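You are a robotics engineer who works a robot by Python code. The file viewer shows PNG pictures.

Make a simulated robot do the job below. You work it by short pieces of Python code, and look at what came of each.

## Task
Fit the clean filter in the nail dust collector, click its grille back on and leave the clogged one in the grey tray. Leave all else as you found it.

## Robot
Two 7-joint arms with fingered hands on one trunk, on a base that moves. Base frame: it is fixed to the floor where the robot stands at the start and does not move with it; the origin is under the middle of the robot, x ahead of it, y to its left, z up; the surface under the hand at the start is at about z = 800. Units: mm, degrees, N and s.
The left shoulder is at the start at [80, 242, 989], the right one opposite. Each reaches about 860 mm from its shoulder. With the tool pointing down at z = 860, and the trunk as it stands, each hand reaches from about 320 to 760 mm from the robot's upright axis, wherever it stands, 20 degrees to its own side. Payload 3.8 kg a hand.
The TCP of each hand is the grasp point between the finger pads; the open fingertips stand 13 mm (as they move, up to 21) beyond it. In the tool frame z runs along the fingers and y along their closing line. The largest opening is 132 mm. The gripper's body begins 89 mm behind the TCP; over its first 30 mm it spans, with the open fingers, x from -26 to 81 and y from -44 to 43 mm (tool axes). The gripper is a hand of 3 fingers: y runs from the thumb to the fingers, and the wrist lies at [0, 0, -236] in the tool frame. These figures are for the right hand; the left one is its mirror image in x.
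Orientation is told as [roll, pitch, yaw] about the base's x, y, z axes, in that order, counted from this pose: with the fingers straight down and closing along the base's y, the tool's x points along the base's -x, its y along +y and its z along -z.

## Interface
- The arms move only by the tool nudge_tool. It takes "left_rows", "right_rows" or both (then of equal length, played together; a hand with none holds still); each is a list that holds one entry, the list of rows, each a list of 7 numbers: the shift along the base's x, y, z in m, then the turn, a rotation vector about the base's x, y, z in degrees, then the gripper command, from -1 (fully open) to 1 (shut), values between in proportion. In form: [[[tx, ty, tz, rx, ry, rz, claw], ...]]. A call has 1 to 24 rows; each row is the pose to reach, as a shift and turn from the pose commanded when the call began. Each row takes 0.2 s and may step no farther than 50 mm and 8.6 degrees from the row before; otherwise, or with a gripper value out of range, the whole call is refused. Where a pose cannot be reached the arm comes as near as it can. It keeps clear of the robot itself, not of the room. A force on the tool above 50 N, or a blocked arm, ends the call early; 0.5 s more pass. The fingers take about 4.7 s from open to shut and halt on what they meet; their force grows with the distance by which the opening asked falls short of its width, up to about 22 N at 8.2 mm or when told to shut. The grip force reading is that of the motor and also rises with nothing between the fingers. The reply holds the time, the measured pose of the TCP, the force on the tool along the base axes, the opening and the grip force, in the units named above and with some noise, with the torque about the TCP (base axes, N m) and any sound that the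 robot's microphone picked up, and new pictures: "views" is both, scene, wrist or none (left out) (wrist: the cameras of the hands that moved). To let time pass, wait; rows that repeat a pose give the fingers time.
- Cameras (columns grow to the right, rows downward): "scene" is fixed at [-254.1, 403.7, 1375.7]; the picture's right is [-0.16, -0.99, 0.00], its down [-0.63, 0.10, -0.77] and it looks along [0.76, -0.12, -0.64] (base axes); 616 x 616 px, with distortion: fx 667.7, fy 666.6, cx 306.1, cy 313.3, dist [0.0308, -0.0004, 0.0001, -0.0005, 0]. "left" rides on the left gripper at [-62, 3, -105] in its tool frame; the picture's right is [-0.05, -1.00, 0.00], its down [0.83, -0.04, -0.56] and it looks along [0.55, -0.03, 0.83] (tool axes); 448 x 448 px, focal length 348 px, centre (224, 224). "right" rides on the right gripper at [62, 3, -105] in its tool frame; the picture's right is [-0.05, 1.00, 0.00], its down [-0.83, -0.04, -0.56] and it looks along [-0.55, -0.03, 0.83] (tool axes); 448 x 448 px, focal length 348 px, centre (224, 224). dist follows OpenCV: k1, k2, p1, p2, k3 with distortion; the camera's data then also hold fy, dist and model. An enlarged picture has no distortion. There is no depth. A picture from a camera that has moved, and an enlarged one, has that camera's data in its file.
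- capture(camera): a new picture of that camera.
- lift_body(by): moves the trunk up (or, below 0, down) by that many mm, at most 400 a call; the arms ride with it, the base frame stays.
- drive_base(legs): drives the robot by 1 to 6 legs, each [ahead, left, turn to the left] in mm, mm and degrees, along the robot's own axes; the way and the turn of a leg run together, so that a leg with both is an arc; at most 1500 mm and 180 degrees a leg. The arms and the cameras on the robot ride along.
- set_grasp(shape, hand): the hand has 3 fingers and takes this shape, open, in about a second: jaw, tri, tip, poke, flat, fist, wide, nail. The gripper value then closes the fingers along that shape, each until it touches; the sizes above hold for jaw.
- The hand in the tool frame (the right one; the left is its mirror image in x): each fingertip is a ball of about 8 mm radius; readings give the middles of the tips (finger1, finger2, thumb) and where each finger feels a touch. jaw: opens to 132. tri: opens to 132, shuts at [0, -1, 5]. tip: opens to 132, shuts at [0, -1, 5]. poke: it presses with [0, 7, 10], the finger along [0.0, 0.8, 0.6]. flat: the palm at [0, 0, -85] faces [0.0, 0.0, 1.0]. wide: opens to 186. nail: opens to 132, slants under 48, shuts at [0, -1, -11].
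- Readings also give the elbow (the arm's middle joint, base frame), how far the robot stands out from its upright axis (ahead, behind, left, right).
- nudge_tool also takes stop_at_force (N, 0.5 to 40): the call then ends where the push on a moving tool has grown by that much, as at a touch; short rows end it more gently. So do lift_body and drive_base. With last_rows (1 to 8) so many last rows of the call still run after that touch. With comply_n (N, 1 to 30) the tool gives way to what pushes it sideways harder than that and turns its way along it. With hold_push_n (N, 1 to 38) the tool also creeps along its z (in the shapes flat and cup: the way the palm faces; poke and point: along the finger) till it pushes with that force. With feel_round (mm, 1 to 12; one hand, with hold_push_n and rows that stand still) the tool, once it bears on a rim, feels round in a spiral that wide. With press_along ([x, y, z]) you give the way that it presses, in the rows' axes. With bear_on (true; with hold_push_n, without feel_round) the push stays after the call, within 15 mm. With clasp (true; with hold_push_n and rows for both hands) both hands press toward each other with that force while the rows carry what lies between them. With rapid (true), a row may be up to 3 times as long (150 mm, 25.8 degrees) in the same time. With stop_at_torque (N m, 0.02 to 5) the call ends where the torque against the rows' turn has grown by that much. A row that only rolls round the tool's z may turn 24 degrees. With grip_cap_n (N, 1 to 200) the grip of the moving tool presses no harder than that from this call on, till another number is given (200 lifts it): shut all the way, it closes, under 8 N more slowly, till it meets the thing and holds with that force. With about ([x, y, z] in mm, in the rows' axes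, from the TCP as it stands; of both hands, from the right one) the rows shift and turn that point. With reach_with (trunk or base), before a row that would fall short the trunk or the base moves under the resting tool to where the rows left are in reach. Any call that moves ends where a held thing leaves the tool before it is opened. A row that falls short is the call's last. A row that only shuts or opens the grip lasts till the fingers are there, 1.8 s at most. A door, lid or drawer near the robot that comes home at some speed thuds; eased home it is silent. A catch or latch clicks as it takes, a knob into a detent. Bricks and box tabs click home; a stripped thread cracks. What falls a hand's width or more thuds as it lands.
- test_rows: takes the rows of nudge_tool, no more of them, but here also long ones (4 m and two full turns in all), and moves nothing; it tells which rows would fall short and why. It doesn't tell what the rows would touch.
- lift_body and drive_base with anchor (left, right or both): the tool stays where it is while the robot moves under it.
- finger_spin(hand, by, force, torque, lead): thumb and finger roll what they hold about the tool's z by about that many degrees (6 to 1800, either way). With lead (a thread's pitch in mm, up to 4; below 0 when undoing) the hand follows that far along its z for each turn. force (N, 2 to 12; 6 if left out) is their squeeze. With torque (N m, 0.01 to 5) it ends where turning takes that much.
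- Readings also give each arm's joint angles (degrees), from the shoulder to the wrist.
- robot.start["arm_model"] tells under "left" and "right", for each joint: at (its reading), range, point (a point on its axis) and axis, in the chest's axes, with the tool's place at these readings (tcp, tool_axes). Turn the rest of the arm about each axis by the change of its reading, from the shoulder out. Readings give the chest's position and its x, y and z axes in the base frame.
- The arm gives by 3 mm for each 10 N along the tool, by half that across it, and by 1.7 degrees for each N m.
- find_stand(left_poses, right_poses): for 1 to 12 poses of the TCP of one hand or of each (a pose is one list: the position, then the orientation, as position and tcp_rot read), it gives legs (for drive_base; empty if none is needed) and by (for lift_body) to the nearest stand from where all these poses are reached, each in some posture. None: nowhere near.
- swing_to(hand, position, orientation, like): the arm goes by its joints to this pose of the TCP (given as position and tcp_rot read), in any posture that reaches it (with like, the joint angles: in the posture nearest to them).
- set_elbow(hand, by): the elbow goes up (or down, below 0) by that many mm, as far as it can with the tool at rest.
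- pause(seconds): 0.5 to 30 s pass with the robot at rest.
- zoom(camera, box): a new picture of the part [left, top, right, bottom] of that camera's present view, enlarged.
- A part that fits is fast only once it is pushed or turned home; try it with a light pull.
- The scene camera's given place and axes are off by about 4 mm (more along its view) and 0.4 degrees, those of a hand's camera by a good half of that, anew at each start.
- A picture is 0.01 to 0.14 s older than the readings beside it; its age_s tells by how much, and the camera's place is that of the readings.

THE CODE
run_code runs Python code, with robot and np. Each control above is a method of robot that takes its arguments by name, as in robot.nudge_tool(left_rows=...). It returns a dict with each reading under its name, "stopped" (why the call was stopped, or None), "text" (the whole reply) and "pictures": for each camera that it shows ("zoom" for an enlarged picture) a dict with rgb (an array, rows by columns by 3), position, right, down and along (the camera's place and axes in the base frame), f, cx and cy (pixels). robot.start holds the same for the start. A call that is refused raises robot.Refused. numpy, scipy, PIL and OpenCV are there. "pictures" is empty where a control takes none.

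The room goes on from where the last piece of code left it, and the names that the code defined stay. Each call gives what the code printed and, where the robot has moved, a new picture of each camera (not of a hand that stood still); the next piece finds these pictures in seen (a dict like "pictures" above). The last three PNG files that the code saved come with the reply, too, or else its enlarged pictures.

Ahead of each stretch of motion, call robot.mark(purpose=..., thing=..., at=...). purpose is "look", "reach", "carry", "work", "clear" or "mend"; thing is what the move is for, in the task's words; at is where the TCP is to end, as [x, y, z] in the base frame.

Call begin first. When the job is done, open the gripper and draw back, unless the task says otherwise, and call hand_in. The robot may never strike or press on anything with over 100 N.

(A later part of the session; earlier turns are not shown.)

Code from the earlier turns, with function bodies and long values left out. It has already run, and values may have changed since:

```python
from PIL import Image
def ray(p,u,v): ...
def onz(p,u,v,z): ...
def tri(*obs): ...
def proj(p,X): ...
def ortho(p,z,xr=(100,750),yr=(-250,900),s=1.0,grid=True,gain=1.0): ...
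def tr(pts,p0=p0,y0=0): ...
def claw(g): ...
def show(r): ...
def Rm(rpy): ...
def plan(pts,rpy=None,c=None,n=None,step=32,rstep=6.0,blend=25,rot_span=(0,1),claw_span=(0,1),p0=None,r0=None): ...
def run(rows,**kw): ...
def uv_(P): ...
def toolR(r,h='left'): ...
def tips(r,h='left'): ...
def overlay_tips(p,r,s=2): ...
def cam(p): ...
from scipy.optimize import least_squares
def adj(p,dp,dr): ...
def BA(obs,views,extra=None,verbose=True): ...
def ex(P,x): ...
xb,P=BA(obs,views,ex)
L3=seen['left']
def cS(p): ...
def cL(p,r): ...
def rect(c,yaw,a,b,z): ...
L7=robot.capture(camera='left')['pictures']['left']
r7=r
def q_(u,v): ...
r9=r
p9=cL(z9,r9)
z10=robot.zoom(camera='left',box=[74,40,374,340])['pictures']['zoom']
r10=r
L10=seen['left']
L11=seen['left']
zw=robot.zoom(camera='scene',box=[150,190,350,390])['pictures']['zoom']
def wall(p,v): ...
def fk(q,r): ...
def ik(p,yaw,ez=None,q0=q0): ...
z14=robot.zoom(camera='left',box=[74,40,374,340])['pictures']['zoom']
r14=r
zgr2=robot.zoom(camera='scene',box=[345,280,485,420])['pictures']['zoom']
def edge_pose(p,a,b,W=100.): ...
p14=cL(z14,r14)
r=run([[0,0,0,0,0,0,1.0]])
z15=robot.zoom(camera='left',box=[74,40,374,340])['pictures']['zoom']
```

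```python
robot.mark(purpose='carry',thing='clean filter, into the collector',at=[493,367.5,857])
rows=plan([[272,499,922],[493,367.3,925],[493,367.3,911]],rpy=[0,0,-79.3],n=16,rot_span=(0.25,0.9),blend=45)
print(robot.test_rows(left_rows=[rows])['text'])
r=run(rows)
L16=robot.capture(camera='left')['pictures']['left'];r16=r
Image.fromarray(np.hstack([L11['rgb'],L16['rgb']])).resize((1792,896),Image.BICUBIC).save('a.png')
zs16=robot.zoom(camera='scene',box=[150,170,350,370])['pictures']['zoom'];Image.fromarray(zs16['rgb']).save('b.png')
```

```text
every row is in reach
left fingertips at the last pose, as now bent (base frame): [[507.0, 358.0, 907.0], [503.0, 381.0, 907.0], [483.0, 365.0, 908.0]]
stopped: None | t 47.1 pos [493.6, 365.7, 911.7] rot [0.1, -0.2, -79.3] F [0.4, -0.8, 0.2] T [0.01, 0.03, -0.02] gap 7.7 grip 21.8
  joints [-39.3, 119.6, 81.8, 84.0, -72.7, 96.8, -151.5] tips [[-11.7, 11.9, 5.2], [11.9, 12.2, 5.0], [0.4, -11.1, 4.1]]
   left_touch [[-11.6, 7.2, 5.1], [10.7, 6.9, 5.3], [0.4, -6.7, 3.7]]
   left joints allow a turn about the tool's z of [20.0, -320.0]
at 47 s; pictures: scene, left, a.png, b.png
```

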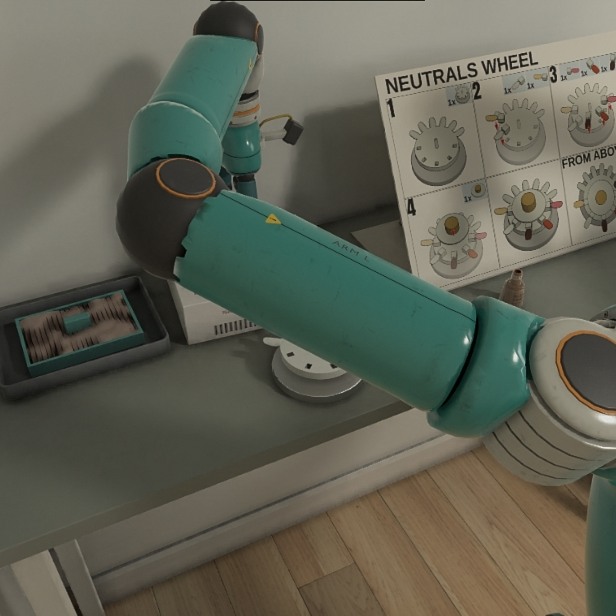

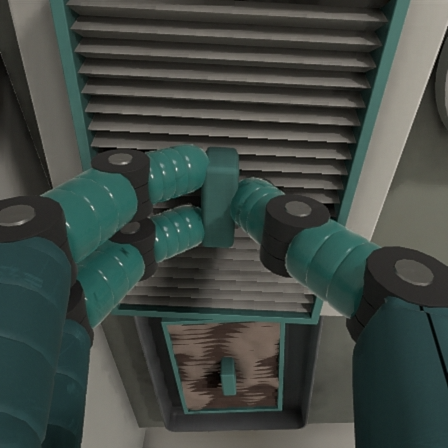

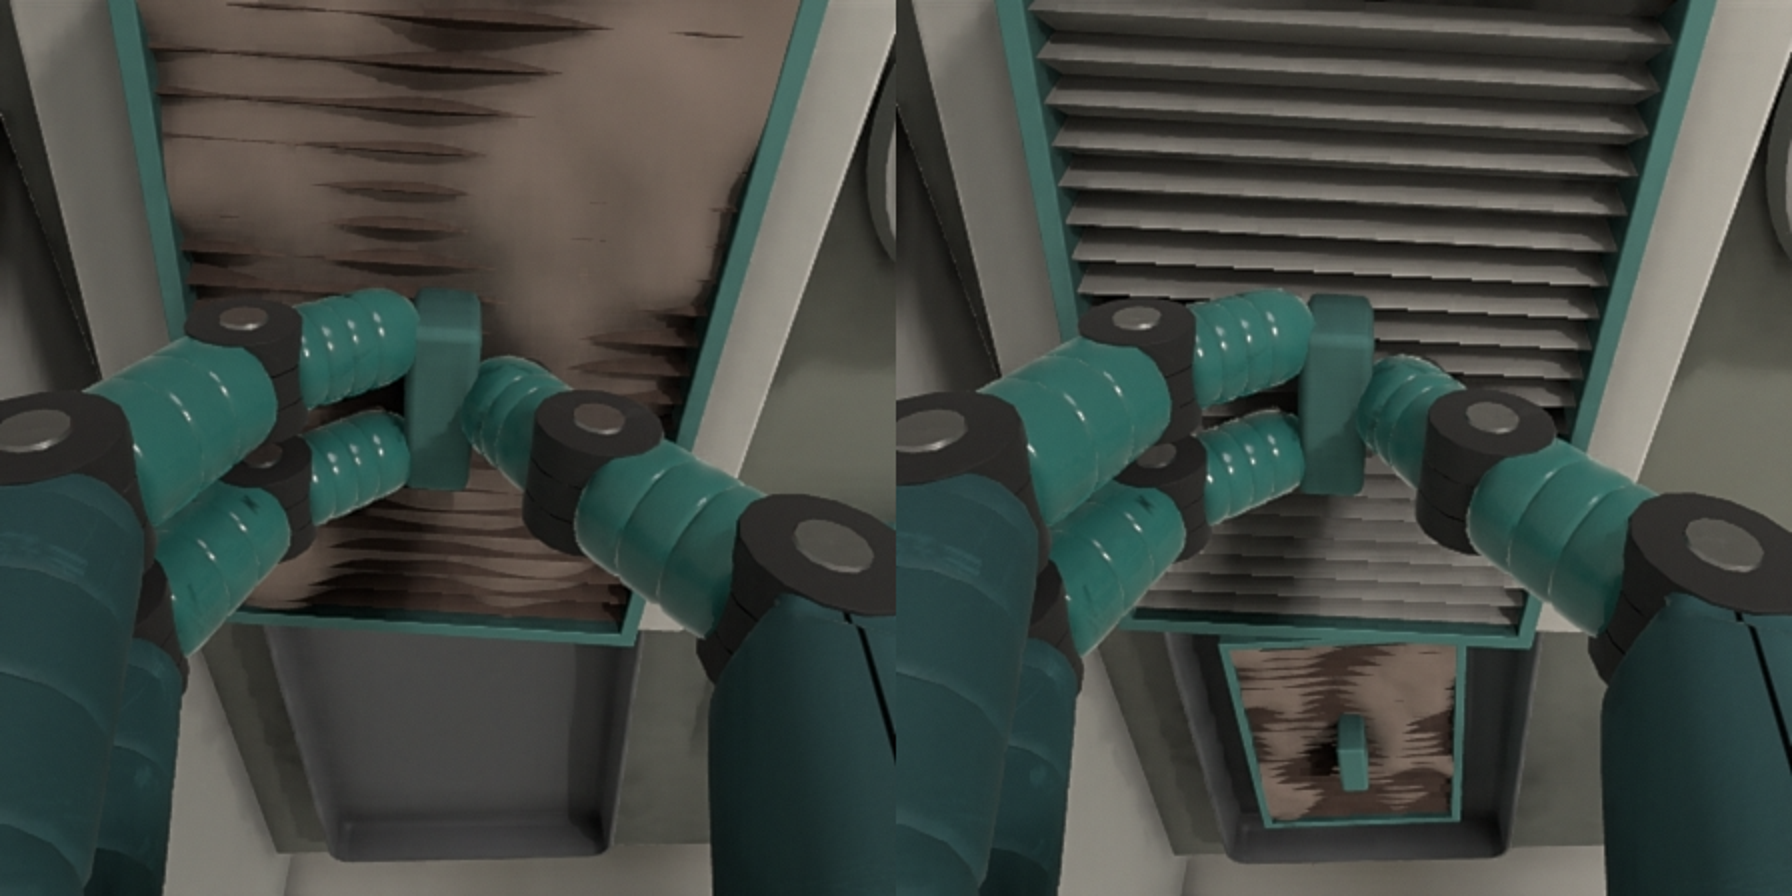

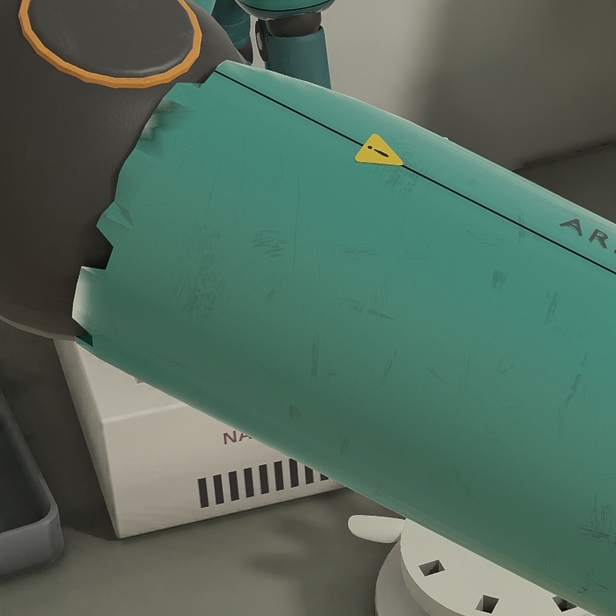

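```python
zsq=(8,16,22,28,36,44,50,53,55,57,59,61)
rows=[[-0.0003*min(1,z/16),0.0008*min(1,z/16),-z/1000,0,0,0,1.0] for z in zsq]
r=run(rows,stop_at_force=4)
L17=robot.capture(camera='left')['pictures']['left'];r17=r
Image.fromarray(np.hstack([L10['rgb'],L17['rgb']])).resize((1792,896),Image.BICUBIC).save('a.png')
```

```text
stopped: stopped in row 5 (left hand): the force on the tool changed by as much as was asked; the commanded pose now lies on the row's line, as far along as the tool got | t 49.0 pos [492.3, 367.4, 888.2] rot [0.4, 0.2, -79.4] F [1.1, 0.3, 1.1] T [0.13, 0.03, -0.04] gap 7.9 grip 21.9
  joints [-40.6, 118.7, 79.4, 86.4, -73.2, 92.8, -151.1] tips [[-11.7, 11.9, 5.2], [12.4, 10.7, 3.8], [0.4, -11.1, 4.1]]
   left_touch [[-12.7, 5.6, 4.9], [12.5, 7.4, 6.0], [0.4, -6.6, 4.6]]
   left joints allow a turn about the tool's z of [20.0, -320.0]
   stopped in row 5 (left hand) the force on the tool changed by as much as was asked; the commanded pose now lies on the row's line, as far along as the tool got
at 49 s; pictures: scene, left, a.png
```

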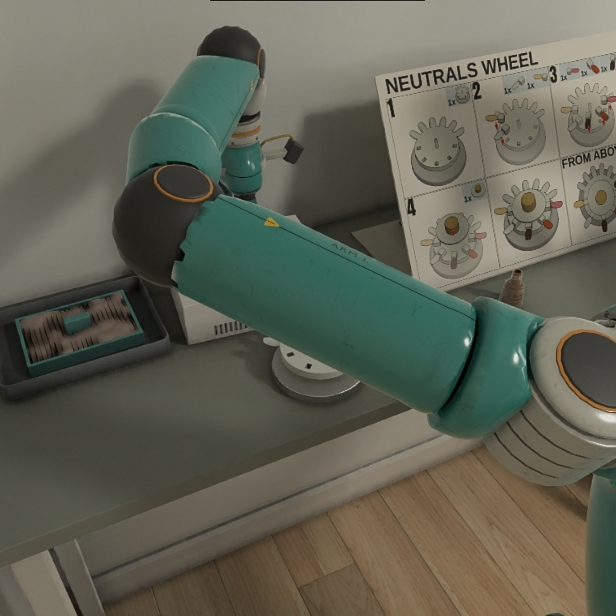

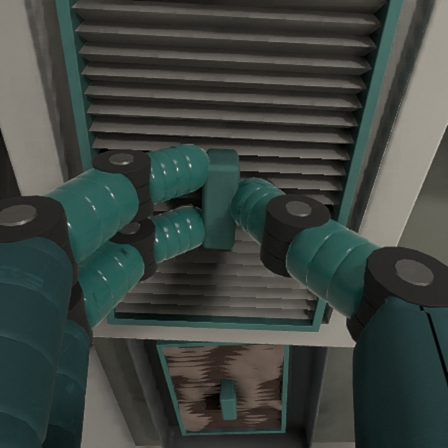

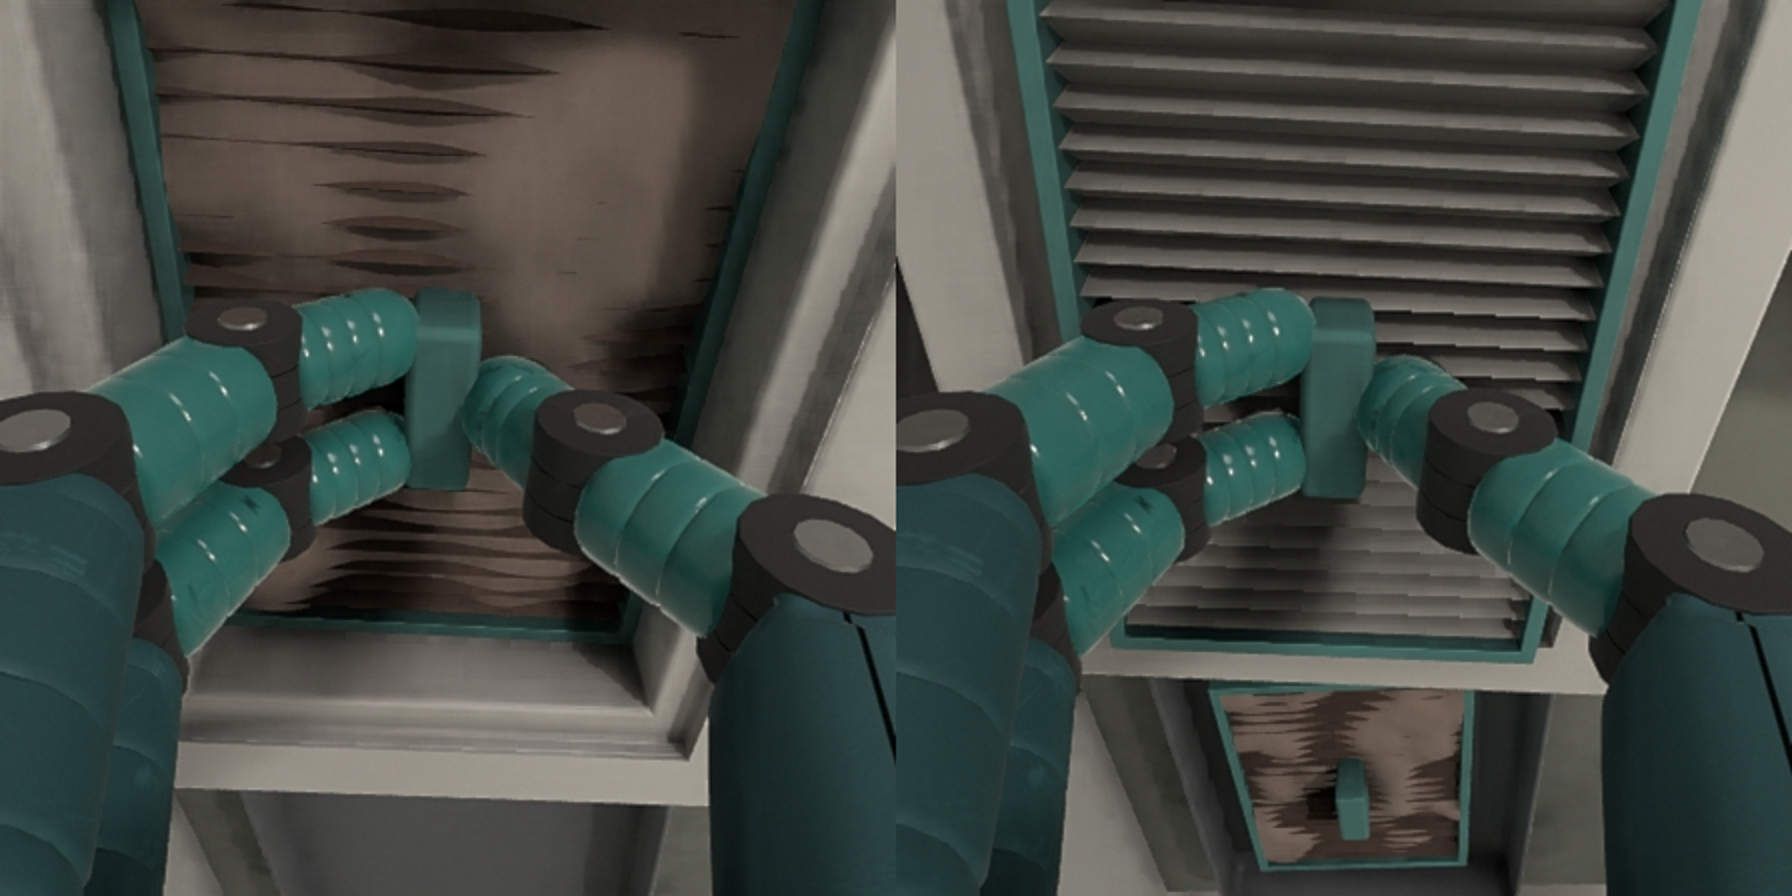

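```python
za=robot.zoom(camera='left',box=[270,270,370,370])['pictures']['zoom']
zb=robot.zoom(camera='left',box=[70,270,170,370])['pictures']['zoom']
zc_=robot.zoom(camera='left',box=[0,0,150,150])['pictures']['zoom']
zd=robot.zoom(camera='left',box=[298,0,448,150])['pictures']['zoom']
Image.fromarray(np.vstack([np.hstack([zc_['rgb'],zd['rgb']]),np.hstack([zb['rgb'],za['rgb']])])).save('a.png')
Image.fromarray(L10['rgb'][270:420,60:380]).resize((1280,600),Image.BICUBIC).save('b.png')
Image.fromarray(zw['rgb'][60:340,20:580]).resize((1400,700),Image.BICUBIC).save('c.png')
```

```text
at 49 s; pictures: a.png, b.png, c.png
```

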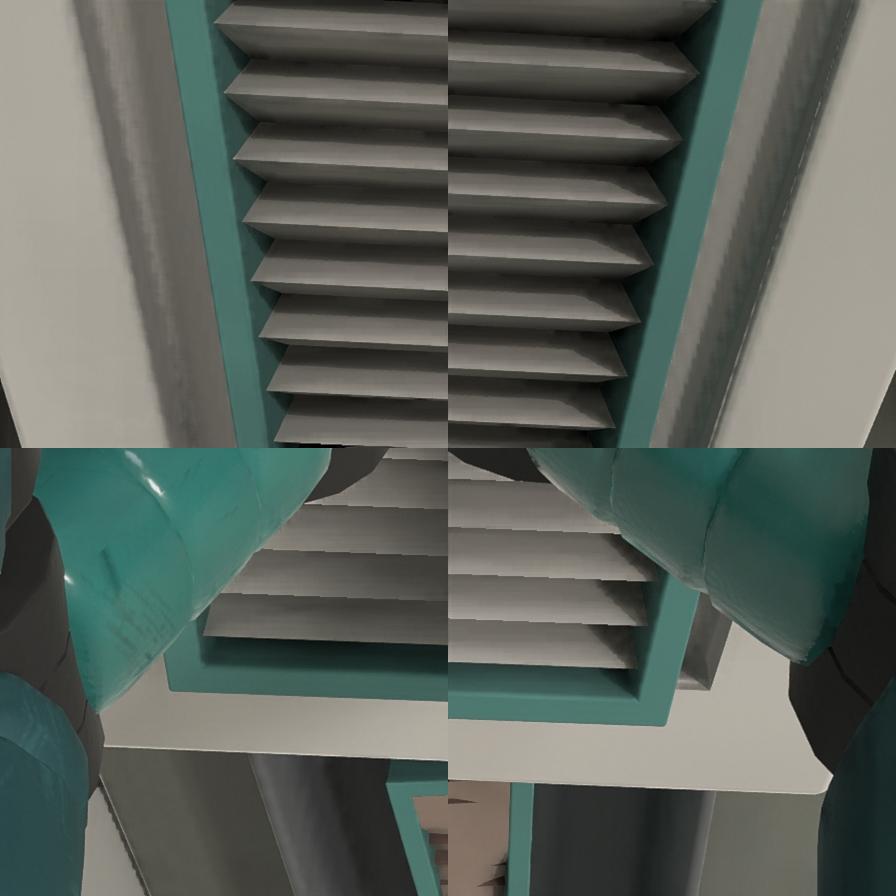

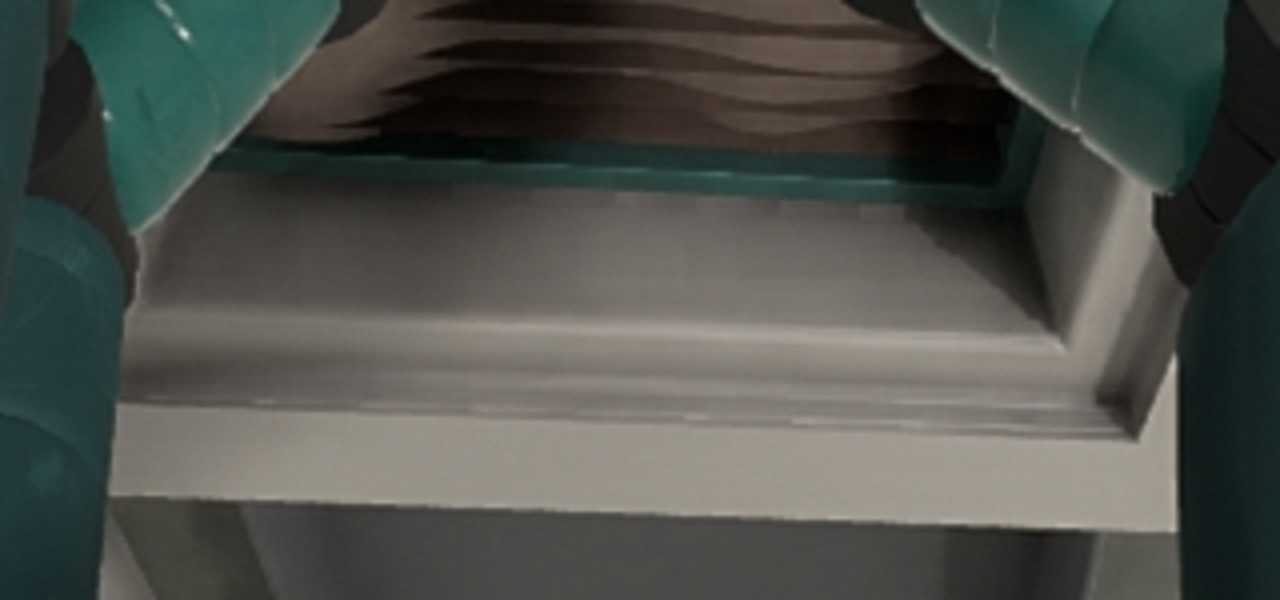

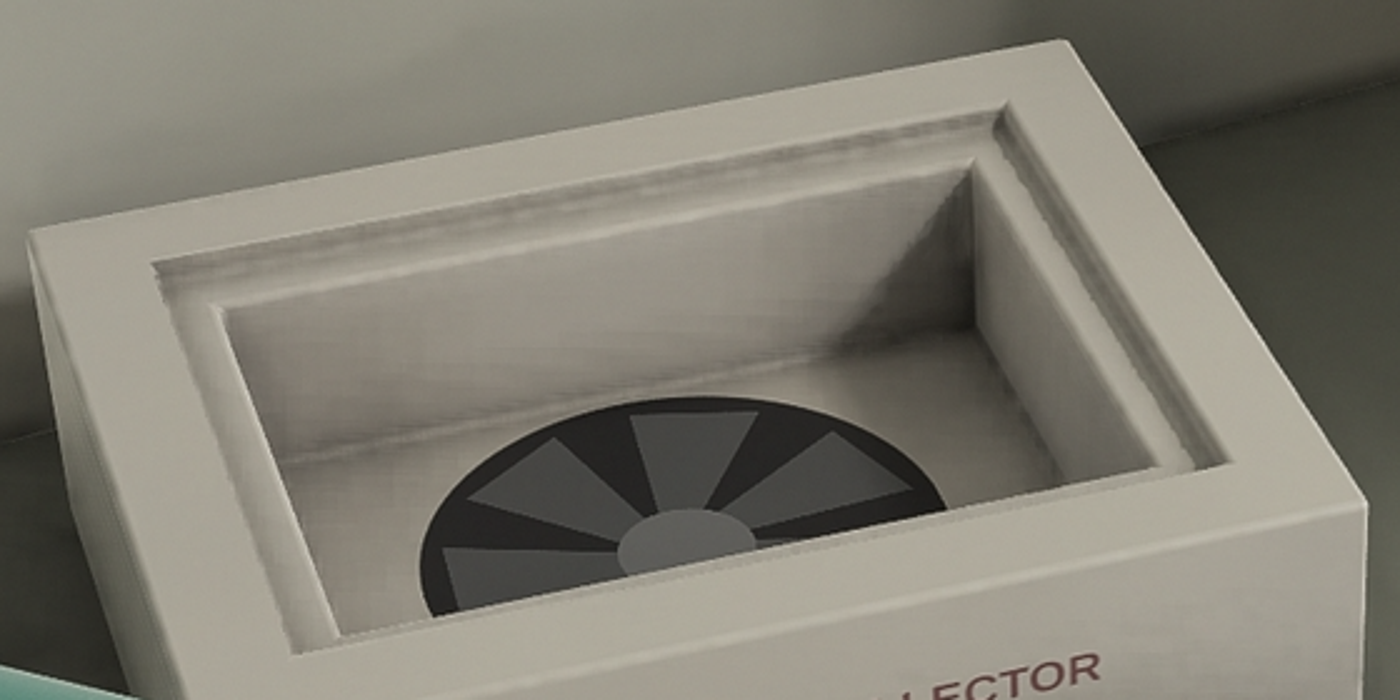

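```python
pw=cS(zw);W_=lambda u,v:(20+u/2.5,60+v/2.5)
rec=np.array([onz(pw,*W_(*q),872) for q in((151,263),(1009,101),(1233,462),(291,656))]);Cc=rec.mean(0)
yw=np.arctan2(*((rec[0]+rec[3]-rec[1]-rec[2])[[1,0]]))-np.pi/2;n=np.array([np.cos(yw),np.sin(yw),0]);m=np.array([-n[1],n[0],0])
loc=lambda Q:np.stack([(np.atleast_2d(Q)-Cc)@n,(np.atleast_2d(Q)-Cc)@m,np.atleast_2d(Q)[:,2]],1).round(1).tolist()
print(Cc.round(1),np.degrees(yw),loc(rec))
print('outer',loc(np.array([onz(pw,*W_(*q),872) for q in((26,231),(1067,37),(1368,503))])))
for z in (866,864,862): print('well',loc(np.array([onz(pw,*W_(*q),z) for q in((220,309),(975,157),(1163,466),(338,636))])))
print('filter',[np.linalg.norm(P[a]-P[b]).round(1) for a,b in(('f_fl','f_nl'),('f_fr','f_nr'),('f_fl','f_fr'),('f_nl','f_nr'))])
def ptline(p,A,B,uv):
    a,b=proj(p,np.array([A,B]));d=(b-a)/np.linalg.norm(b-a);e=np.array(uv)-a;return (d[0]*e[1]-d[1]*e[0])*348/p['f']
def ptres(p,A,uv): return list((proj(p,A)[0]-uv)*348/p['f'])
pa,pb,pc_,pd=[cL(z,r17) for z in(za,zb,zc_,zd)]
def pose(x,Q): return Rm(x[3:6]).apply(Q)+x[:3]
Wf,Lf=98.7,138.7
def ff(x):
    fl,nl,nr,fr=pose(x,[[Wf/2,Lf/2,0],[-Wf/2,Lf/2,0],[-Wf/2,-Lf/2,0],[Wf/2,-Lf/2,0]])
    return ptres(pa,nl,(665-448,726-448))+ptres(pb,fl,(170,691-448))+[ptline(pc_,fl,fr,q) for q in((166,0),(237,447))]+[ptline(pd,nl,nr,q) for q in((762-448,0),(649-448,447))]
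s=least_squares(ff,[493,367,878,0,0,10.4]);xf=s.x;print('filter',xf.round(2),s.fun.round(2))
print('filter bottom',loc(pose(xf,[[Wf/2,Lf/2,-18],[-Wf/2,Lf/2,-18],[-Wf/2,-Lf/2,-18],[Wf/2,-Lf/2,-18]])))
for z in (870,872,874):
    print(z,'recess nl',loc(onz(pa,710-448,690-448,z)),'near edge',loc(onz(pd,859-448,0,z)),loc(onz(pd,714-448,447,z)),'far',loc(onz(pc_,74,0,z)),'outer left',loc(onz(pb,105,746-448,z)),loc(onz(pa,815-448,794-448,z)),'outer far',loc(onz(pc_,0,370,z)),'outer near',loc(onz(pd,447,372,z)))
pL=cL(L10,r10);Q_=lambda u,v:(60+u/4,270+v/4)
for z in (870,872,874): print('L10',z,loc(onz(pL,*Q_(1139,442),z)),loc(onz(pL,*Q_(110,495),z)),loc(onz(pL,*Q_(1170,532),z)),'well',loc(onz(pL,*Q_(1066,350),z-7)),'filter',loc(onz(pL,*Q_(1024,210),z-24.5)))
```

```text
[495.2 367.  872. ] 10.682240940072973 [[61.3, 80.4, 872.0], [62.0, -81.8, 872.0], [-62.0, -80.4, 872.0], [-61.3, 81.8, 872.0]]
outer [[79.4, 99.6, 872.0], [80.4, -99.7, 872.0], [-80.8, -97.6, 872.0]]
well [[51.6, 70.6, 866.0], [54.6, -72.6, 866.0], [-51.1, -71.7, 866.0], [-50.7, 72.3, 866.0]]
well [[54.7, 70.2, 864.0], [57.6, -73.5, 864.0], [-48.4, -72.7, 864.0], [-48.0, 71.9, 864.0]]
well [[57.8, 69.8, 862.0], [60.7, -74.5, 862.0], [-45.8, -73.7, 862.0], [-45.3, 71.5, 862.0]]
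filter [np.float64(98.1), np.float64(99.2), np.float64(139.0), np.float64(138.5)]
filter [ 4.9343e+02  3.6871e+02  8.7927e+02  4.3300e+00 -8.0000e-02  1.0830e+01] [ 0.09  0.02 -0.12  0.02  0.14 -0.26 -0.12  0.22]
filter bottom [[47.8, 72.6, 866.6], [-50.9, 72.4, 866.5], [-50.5, -65.9, 856.0], [48.2, -65.7, 856.2]]
870 recess nl [[-61.6, 81.9, 870.0]] near edge [[-62.0, -61.0, 870.0]] [[-62.2, -14.5, 870.0]] far [[59.3, -54.9, 870.0]] outer left [[63.5, 99.7, 870.0]] [[-78.7, 100.2, 870.0]] outer far [[78.2, -16.7, 870.0]] outer near [[-80.6, -24.9, 870.0]]
872 recess nl [[-60.6, 79.6, 872.0]] near edge [[-61.0, -61.0, 872.0]] [[-61.2, -15.3, 872.0]] far [[58.3, -55.0, 872.0]] outer left [[62.5, 97.0, 872.0]] [[-77.4, 97.6, 872.0]] outer far [[76.9, -17.4, 872.0]] outer near [[-79.3, -25.4, 872.0]]
874 recess nl [[-59.6, 77.3, 874.0]] near edge [[-60.0, -61.0, 874.0]] [[-60.2, -16.0, 874.0]] far [[57.3, -55.1, 874.0]] outer left [[61.4, 94.4, 874.0]] [[-76.1, 94.9, 874.0]] outer far [[75.6, -18.1, 874.0]] outer near [[-78.0, -26.0, 874.0]]
L10 870 [[-61.3, 81.0, 870.0]] [[56.1, 98.7, 870.0]] [[-69.6, 99.1, 870.0]] well [[-53.4, 74.6, 863.0]] filter [[-51.8, 71.6, 845.5]]
L10 872 [[-60.0, 77.9, 872.0]] [[54.9, 95.1, 872.0]] [[-68.0, 95.5, 872.0]] well [[-52.3, 71.9, 865.0]] filter [[-50.9, 69.3, 847.5]]
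L10 874 [[-58.6, 74.7, 874.0]] [[53.6, 91.6, 874.0]] [[-66.5, 92.0, 874.0]] well [[-51.2, 69.1, 867.0]] filter [[-50.0, 67.0, 849.5]]
at 49 s; pictures: none, as the robot has not moved
```

```python
robot.mark(purpose='mend',thing='clean filter, off the ledge and into the well',at=[493,365.5,856])
rows=[]
for sm,dz,an in ((-2,0.8,0),(-3.8,0.8,0),(-3.8,-0.5,-2),(-3.8,-4,-4.2),(-3.8,-10,-4.2),(-3.8,-18,-4.2),(-3.8,-25,-4.2),(-3.8,-29,-4.2),(-3.8,-31,-4.2),(-3.8,-33,-4.2),(-3.8,-35,-4.2),(-3.8,-37,-4.2)):
    rows.append([float(v) for v in (*((m*sm+[0,0,dz])/1000),*(n*an),1.0)])
r=run(rows,stop_at_force=4,about=[0,2,-28])
L18=robot.capture(camera='left')['pictures']['left'];r18=r
Image.fromarray(np.hstack([L10['rgb'],L18['rgb']])).resize((1792,896),Image.BICUBIC).save('a.png')
```

```text
stopped: stopped in row 11 (left hand): the force on the tool changed by as much as was asked; the commanded pose now lies on the row's line, as far along as the tool got | t 52.0 pos [493.1, 366.1, 856.6] rot [0.2, -4.2, -79.2] F [0.6, 0.1, 2.0] T [0.13, -0.04, -0.02] gap 7.9 grip 22.3
  joints [-43.1, 117.4, 76.4, 86.8, -69.6, 86.1, -153.4] tips [[-11.7, 11.9, 5.2], [12.0, 12.4, 3.9], [-0.3, -12.1, 3.4]]
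   left_touch [[-11.1, 5.7, 5.4], [12.2, 6.5, 5.3], [1.3, -6.7, 5.3]]
   left joints allow a turn about the tool's z of [10.0, -320.0]
   stopped in row 11 (left hand) the force on the tool changed by as much as was asked; the commanded pose now lies on the row's line, as far along as the tool got
at 52 s; pictures: scene, left, a.png
```

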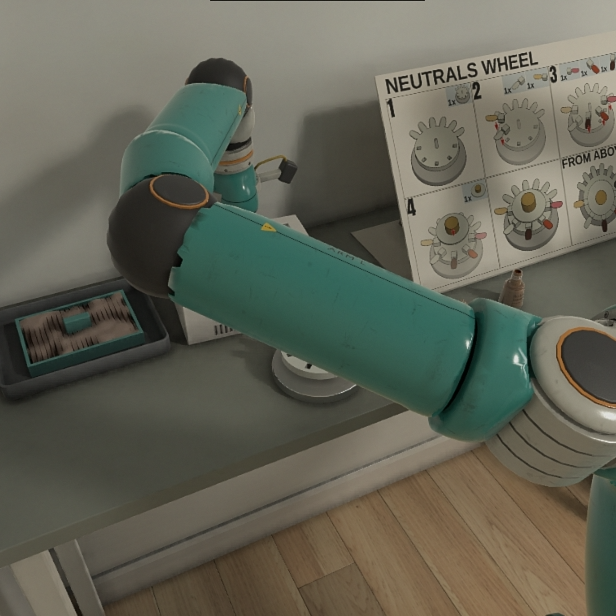

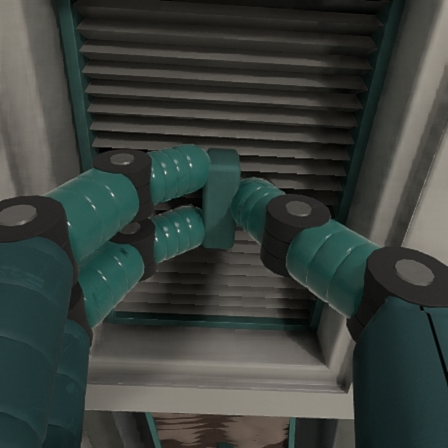

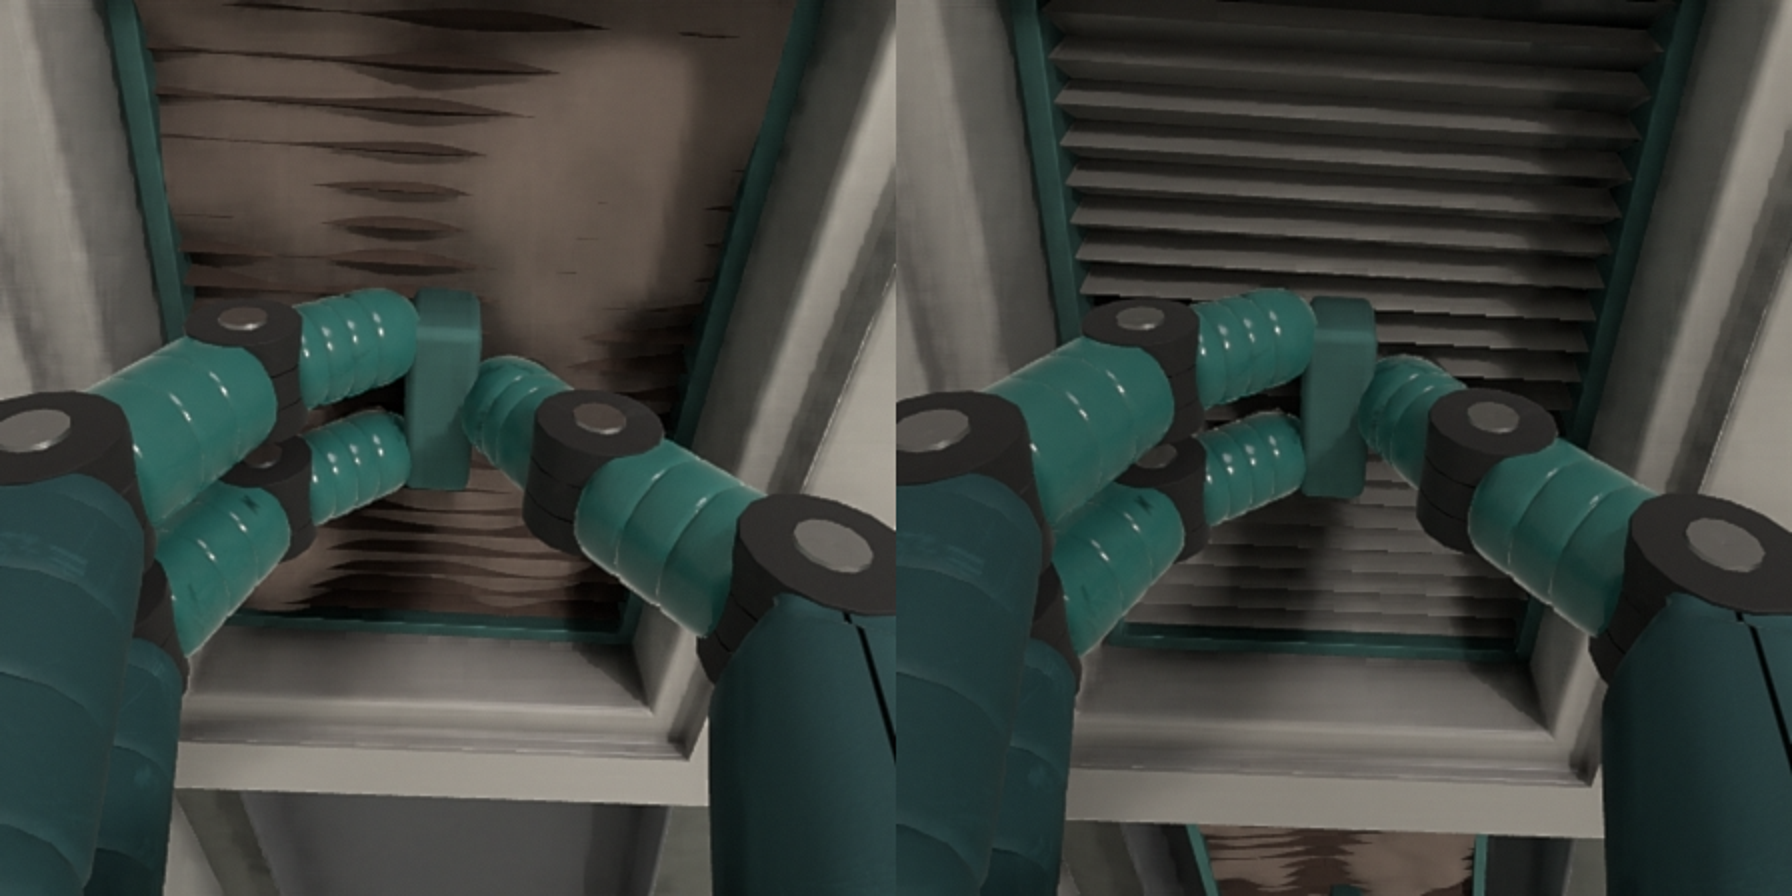

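```python
robot.mark(purpose='clear',thing='clean filter in the collector',at=[493,366,915])
r=run([[0,0,0,0,0,0,claw(30)]])
L19=robot.capture(camera='left')['pictures']['left'];r19=r
Image.fromarray(np.clip(L19['rgb']*1.5,0,255).astype(np.uint8)).resize((1344,1344),Image.BICUBIC).save('a.png')
pg=cS(zgr2)
print(onz(pg,342,260,826),[onz(pg,*q,809).round(1) for q in((30,191),(376,95),(584,332),(249,491))])
```

```text
stopped: None | t 53.5 pos [492.9, 366.1, 856.7] rot [0.1, -4.5, -78.9] F [0.1, 0.7, 2.9] T [0.05, -0.07, -0.01] gap 33.7 grip 0.0
  joints [-43.1, 117.4, 76.5, 86.8, -69.4, 86.0, -153.4] tips [[-12.0, 22.7, 5.3], [11.9, 29.0, 4.4], [0.3, -25.1, 3.8]]
   left_mean force [-0.11, -0.04, 1.77]
   left_touch [None, [16.6, 29.1, 14.1], None]
   right_mean force [-0.18, 0.29, 0.03]
   left joints allow a turn about the tool's z of [10.0, -320.0]
[344.03909945 160.07571248 826.        ] [array([407.8, 236.3, 809. ]), array([436.8, 119.1, 809. ]), array([321.6,  93.6, 809. ]), array([275.6, 204.6, 809. ])]
at 53 s; pictures: scene, left, a.png
```

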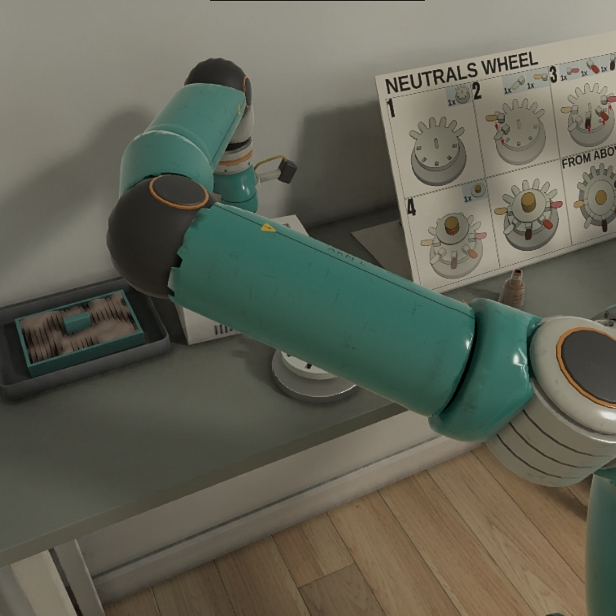

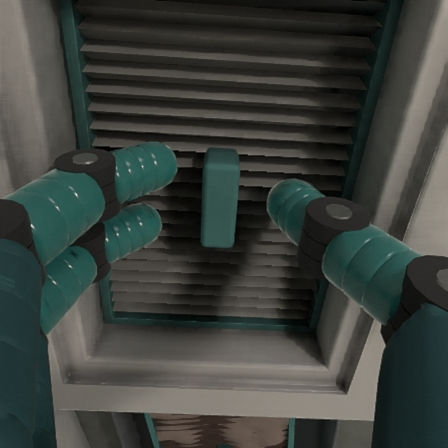

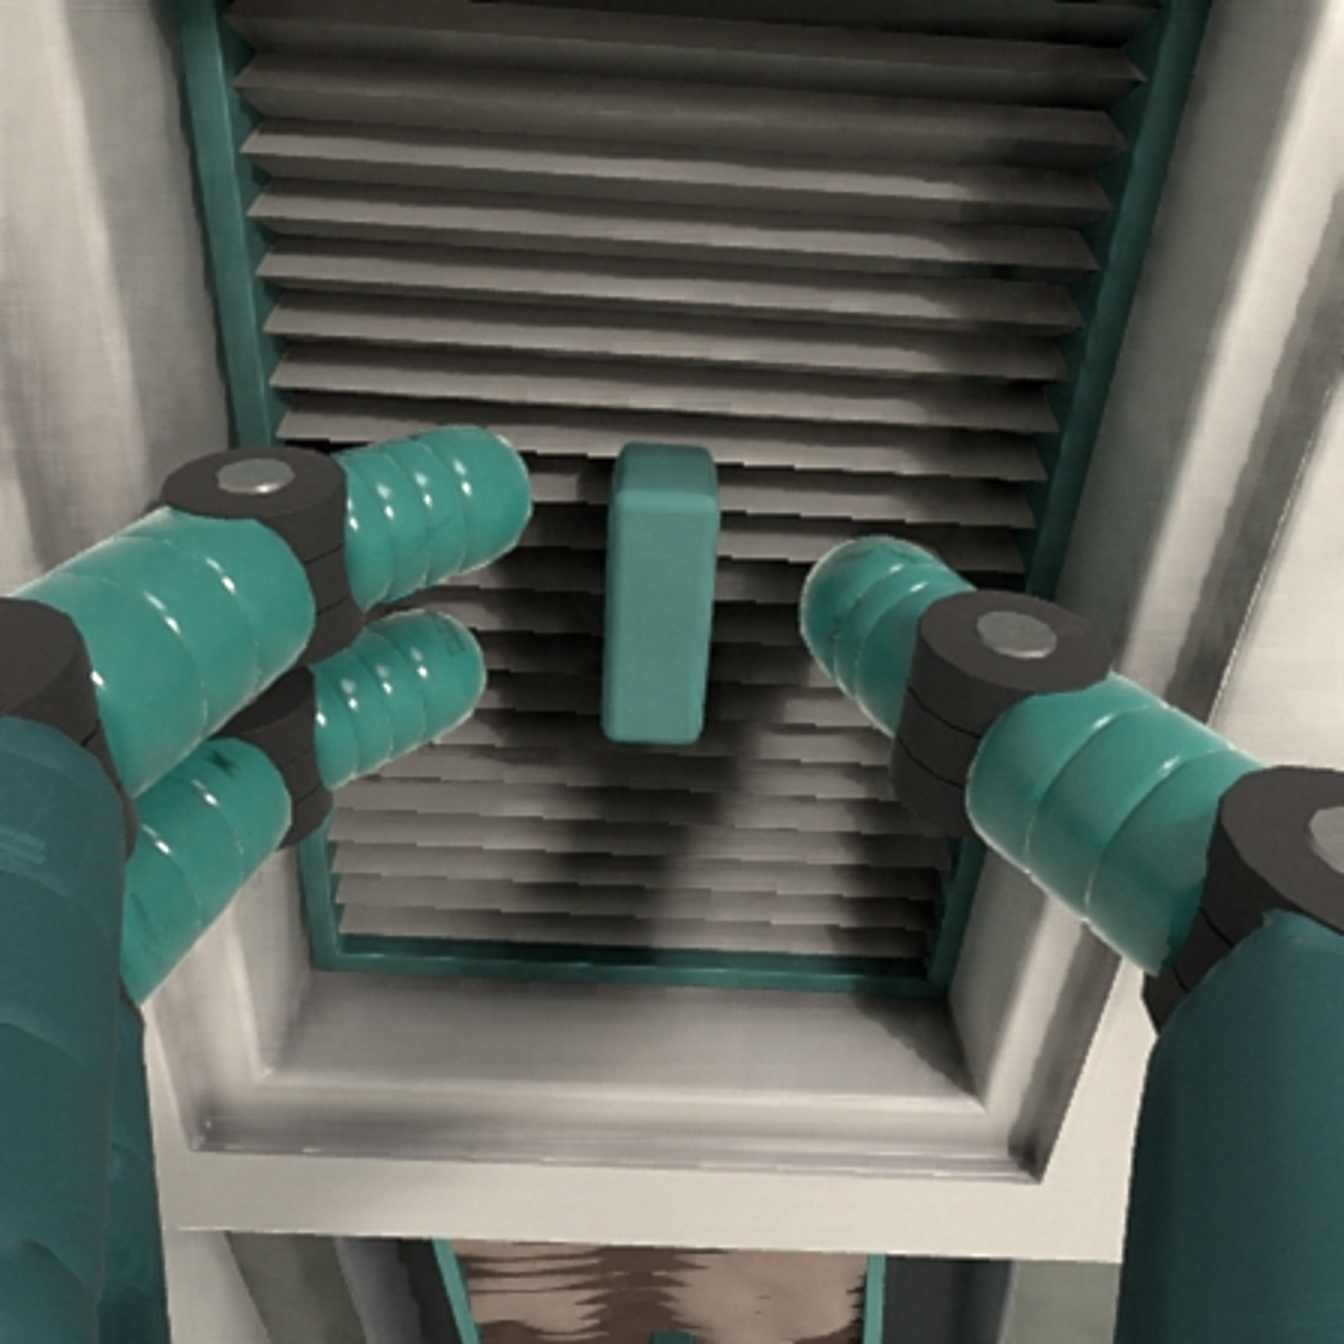

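```python
p19=cL(L19,r19);Wf,Lf=100,140
def ff(x):
    fl,nl,nr,fr=pose(x,[[Wf/2,Lf/2,0],[-Wf/2,Lf/2,0],[-Wf/2,-Lf/2,0],[Wf/2,-Lf/2,0]])
    return ptres(p19,nl,(946/3,997/3))+ptres(p19,fl,(313/3,970/3))+[ptline(p19,fl,fr,np.array(q)/3) for q in((180,0),(236,445))]+[ptline(p19,nl,nr,np.array(q)/3) for q in((1209,0),(1054,595))]
s=least_squares(ff,[493,367,846,0,0,10.4]);print('filter',s.x.round(2).tolist(),s.fun.round(2))
if abs(s.x[2]-846)<2 and np.abs(s.x[3:5]).max()<1.3:
    robot.mark(purpose='reach',thing='knob of the grille',at=[341.5,159.5,824])
    rows=plan([[492,365,918],[400,285,922],[341.5,159.5,915],[341.5,159.5,846]],rpy=[0,0,14.3],c=claw(40),n=22,rot_span=(0.1,0.86),claw_span=(0.1,0.3),blend=35)
    print(np.abs(np.diff(np.array(rows)[:,5])).max());t=robot.test_rows(left_rows=[rows])['text'];print(t)
    if t.startswith('every'):
        r=run(rows);r20=r;L20=robot.capture(camera='left')['pictures']['left']
        Image.fromarray(np.hstack([L7['rgb'],L20['rgb']])).resize((1792,896),Image.BICUBIC).save('a.png')
        Image.fromarray(robot.zoom(camera='scene',box=[150,190,350,390])['pictures']['zoom']['rgb']).save('b.png')
```

```text
filter [493.2, 366.94, 845.7, 0.6, -0.17, 10.28] [ 0.24  0.06 -0.5   0.07  0.6  -1.1  -0.17  0.42]
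6.007705913766408
every row is in reach
left fingertips at the last pose, as now bent (base frame): [[348.0, 185.0, 841.0], [323.0, 185.0, 841.0], [348.0, 136.0, 842.0]]
stopped: None | t 58.4 pos [342.5, 159.2, 845.8] rot [-0.2, 0.0, 13.9] F [-0.3, 0.1, 0.1] T [0.02, -0.05, 0.01] gap 39.6 grip 0.0
  joints [-33.5, 120.6, 80.1, 135.7, -70.0, 82.3, -7.7] tips [[-12.1, 27.9, 5.7], [11.6, 28.4, 5.5], [-0.6, -29.2, 3.9]]
   left joints allow a turn about the tool's z of [160.0, -180.0]
at 58 s; pictures: scene, left, a.png, b.png
```

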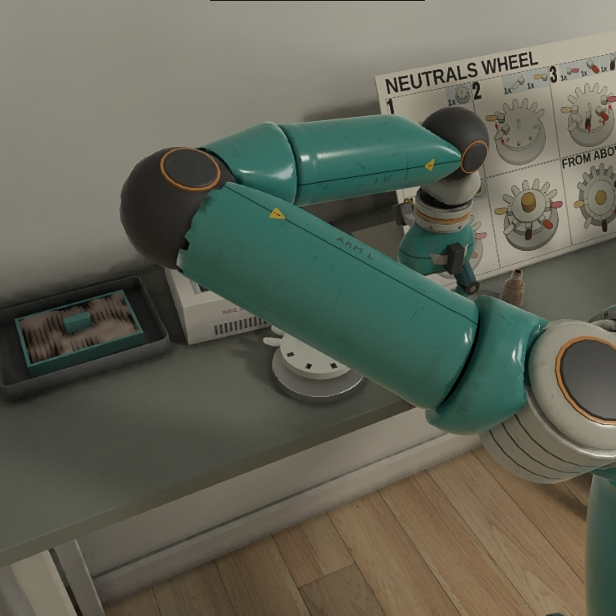

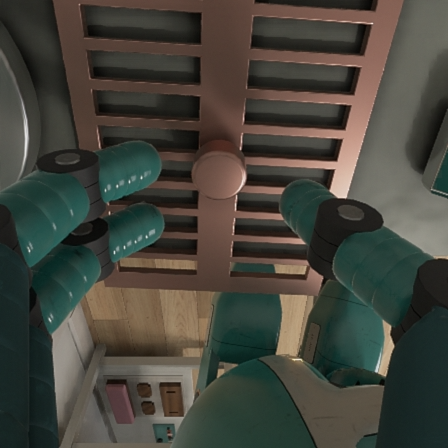

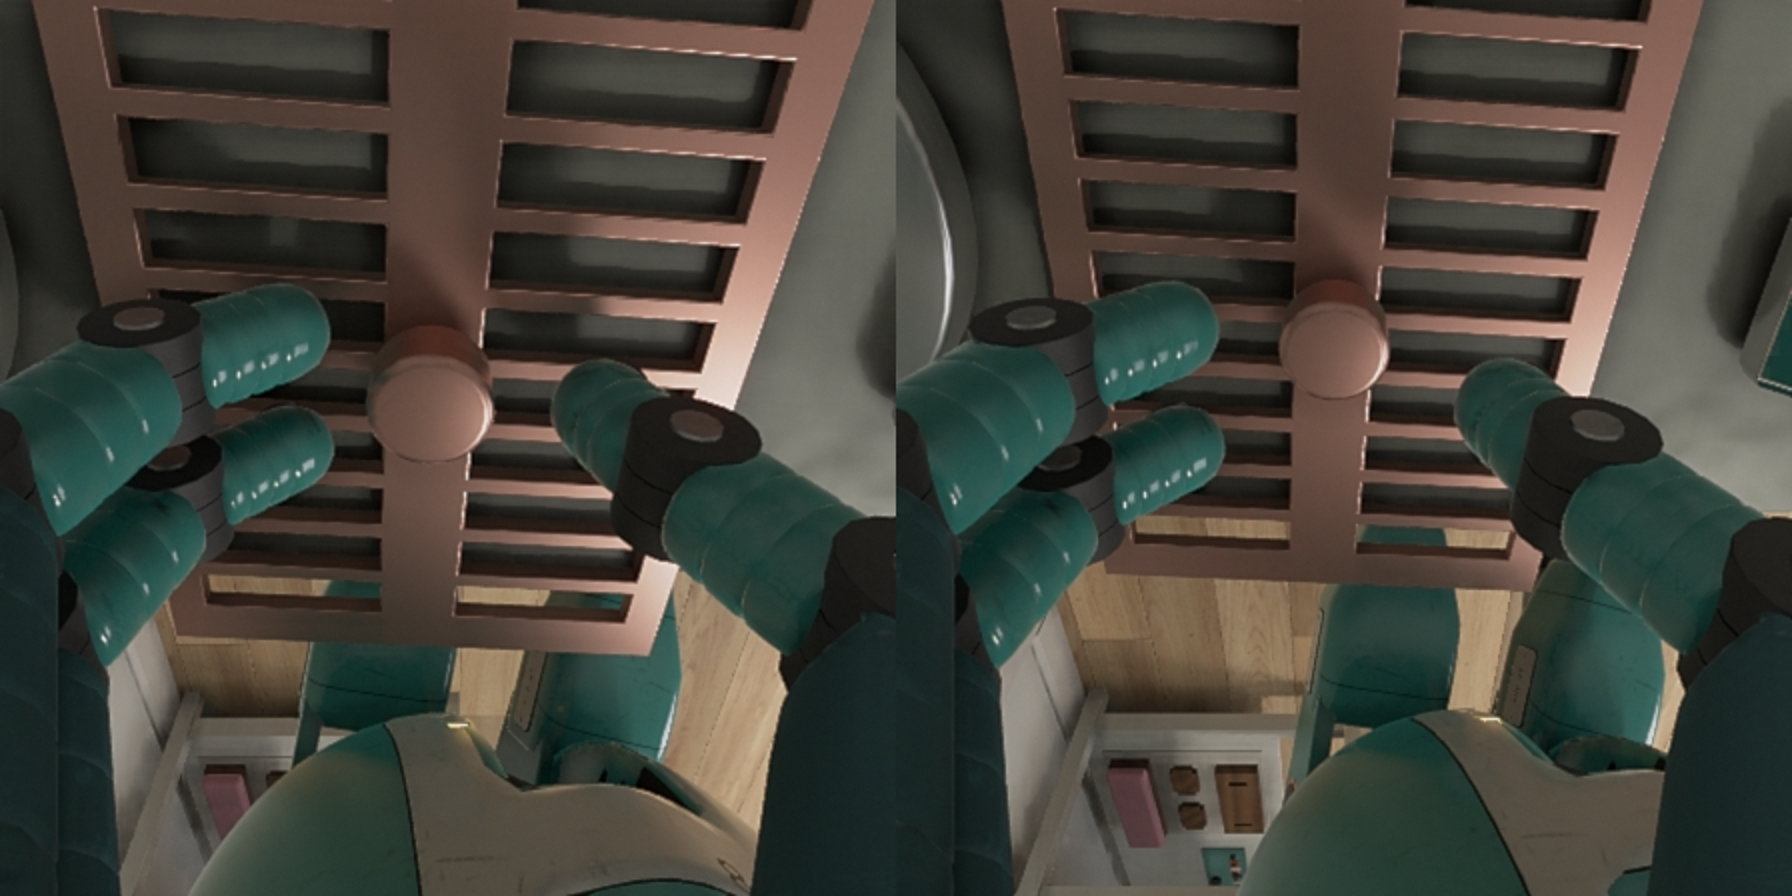

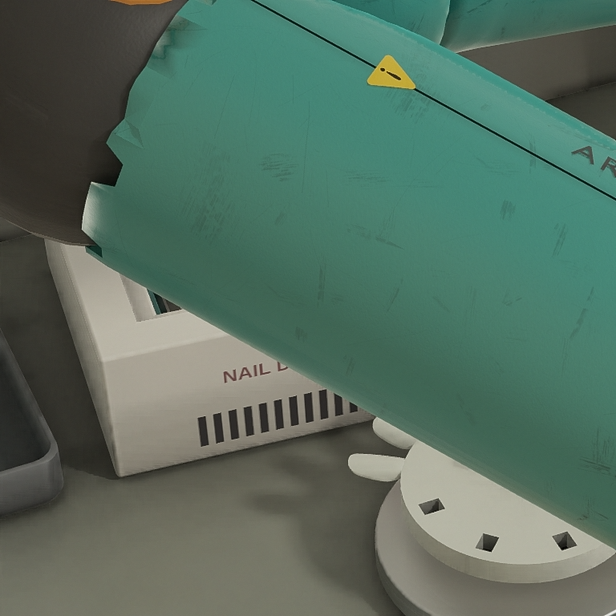

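```python
p7=cL(L7,r7);p20=cL(L20,r20)
for p,rr_,a,b,k in ((p7,r7,(176/2,636/2),(650/2,656/2),(430/2,410/2)),(p20,r20,((1106-896)/2,573/2),((1533-896)/2,592/2),((1334-896)/2,351/2))):
    M,yw=edge_pose(p,a,b,120);K=onz(p,*k,M[2]+17);print(M.round(1),round(yw,2),K.round(1),(K-rr_['left_position']).round(1))
    if p is p7: off=K-np.array(r7['left_position'])
tg=K-off;print(tg)
d=tg-np.array(r['left_position'])
assert np.linalg.norm(d[:2])<4 and -25<d[2]<-19
r=run([[*map(float,d*t/1000),0,0,0,claw(g)] for t,g in ((0.25,40),(0.5,39),(0.72,37),(0.88,34),(1.0,34))],stop_at_force=2.5)
r=run([[0,0,0,0,0,0,1.0]]);r21=r
L21=robot.capture(camera='left')['pictures']['left']
Image.fromarray(np.hstack([L3['rgb'],L21['rgb']])).resize((1792,896),Image.BICUBIC).save('a.png')
```

```text
[265.8 140.1 810.5] 103.52 [343.5 159.  827.5] [ 2.3 -0.8  3.5]
[265.2 141.  809.3] 103.19 [342.8 160.  826.3] [  0.3   0.8 -19.5]
[340.51197702 160.84564672 822.78806162]
stopped: None | t 59.7 pos [339.0, 161.2, 823.1] rot [-0.2, 0.0, 13.9] F [1.1, 0.6, 0.7] T [0.0, -0.02, -0.01] gap 35.0 grip 0.1
  joints [-35.3, 120.7, 77.2, 137.1, -73.8, 78.9, -7.1] tips [[-12.0, 25.1, 5.0], [12.5, 25.0, 5.4], [-0.5, -25.7, 4.2]]
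   left joints allow a turn about the tool's z of [160.0, -180.0]
stopped: None | t 61.4 pos [340.3, 161.0, 822.0] rot [-0.2, 0.0, 13.9] F [0.9, -0.2, -1.2] T [0.02, -0.01, 0.01] gap 14.0 grip 21.9
  joints [-35.4, 120.7, 77.0, 137.2, -74.0, 78.9, -7.0] tips [[-11.9, 13.0, 5.1], [12.4, 11.8, 3.7], [-0.3, -15.0, 3.6]]
   left_mean force [-0.25, -0.09, 0.07]
   left_touch [[-7.8, 9.4, 4.9], [7.5, 7.9, 4.0], [0.2, -8.8, 2.6]]
   right_mean force [-0.1, 0.22, 0.17]
   left joints allow a turn about the tool's z of [160.0, -180.0]
at 61 s; pictures: scene, left, a.png
```

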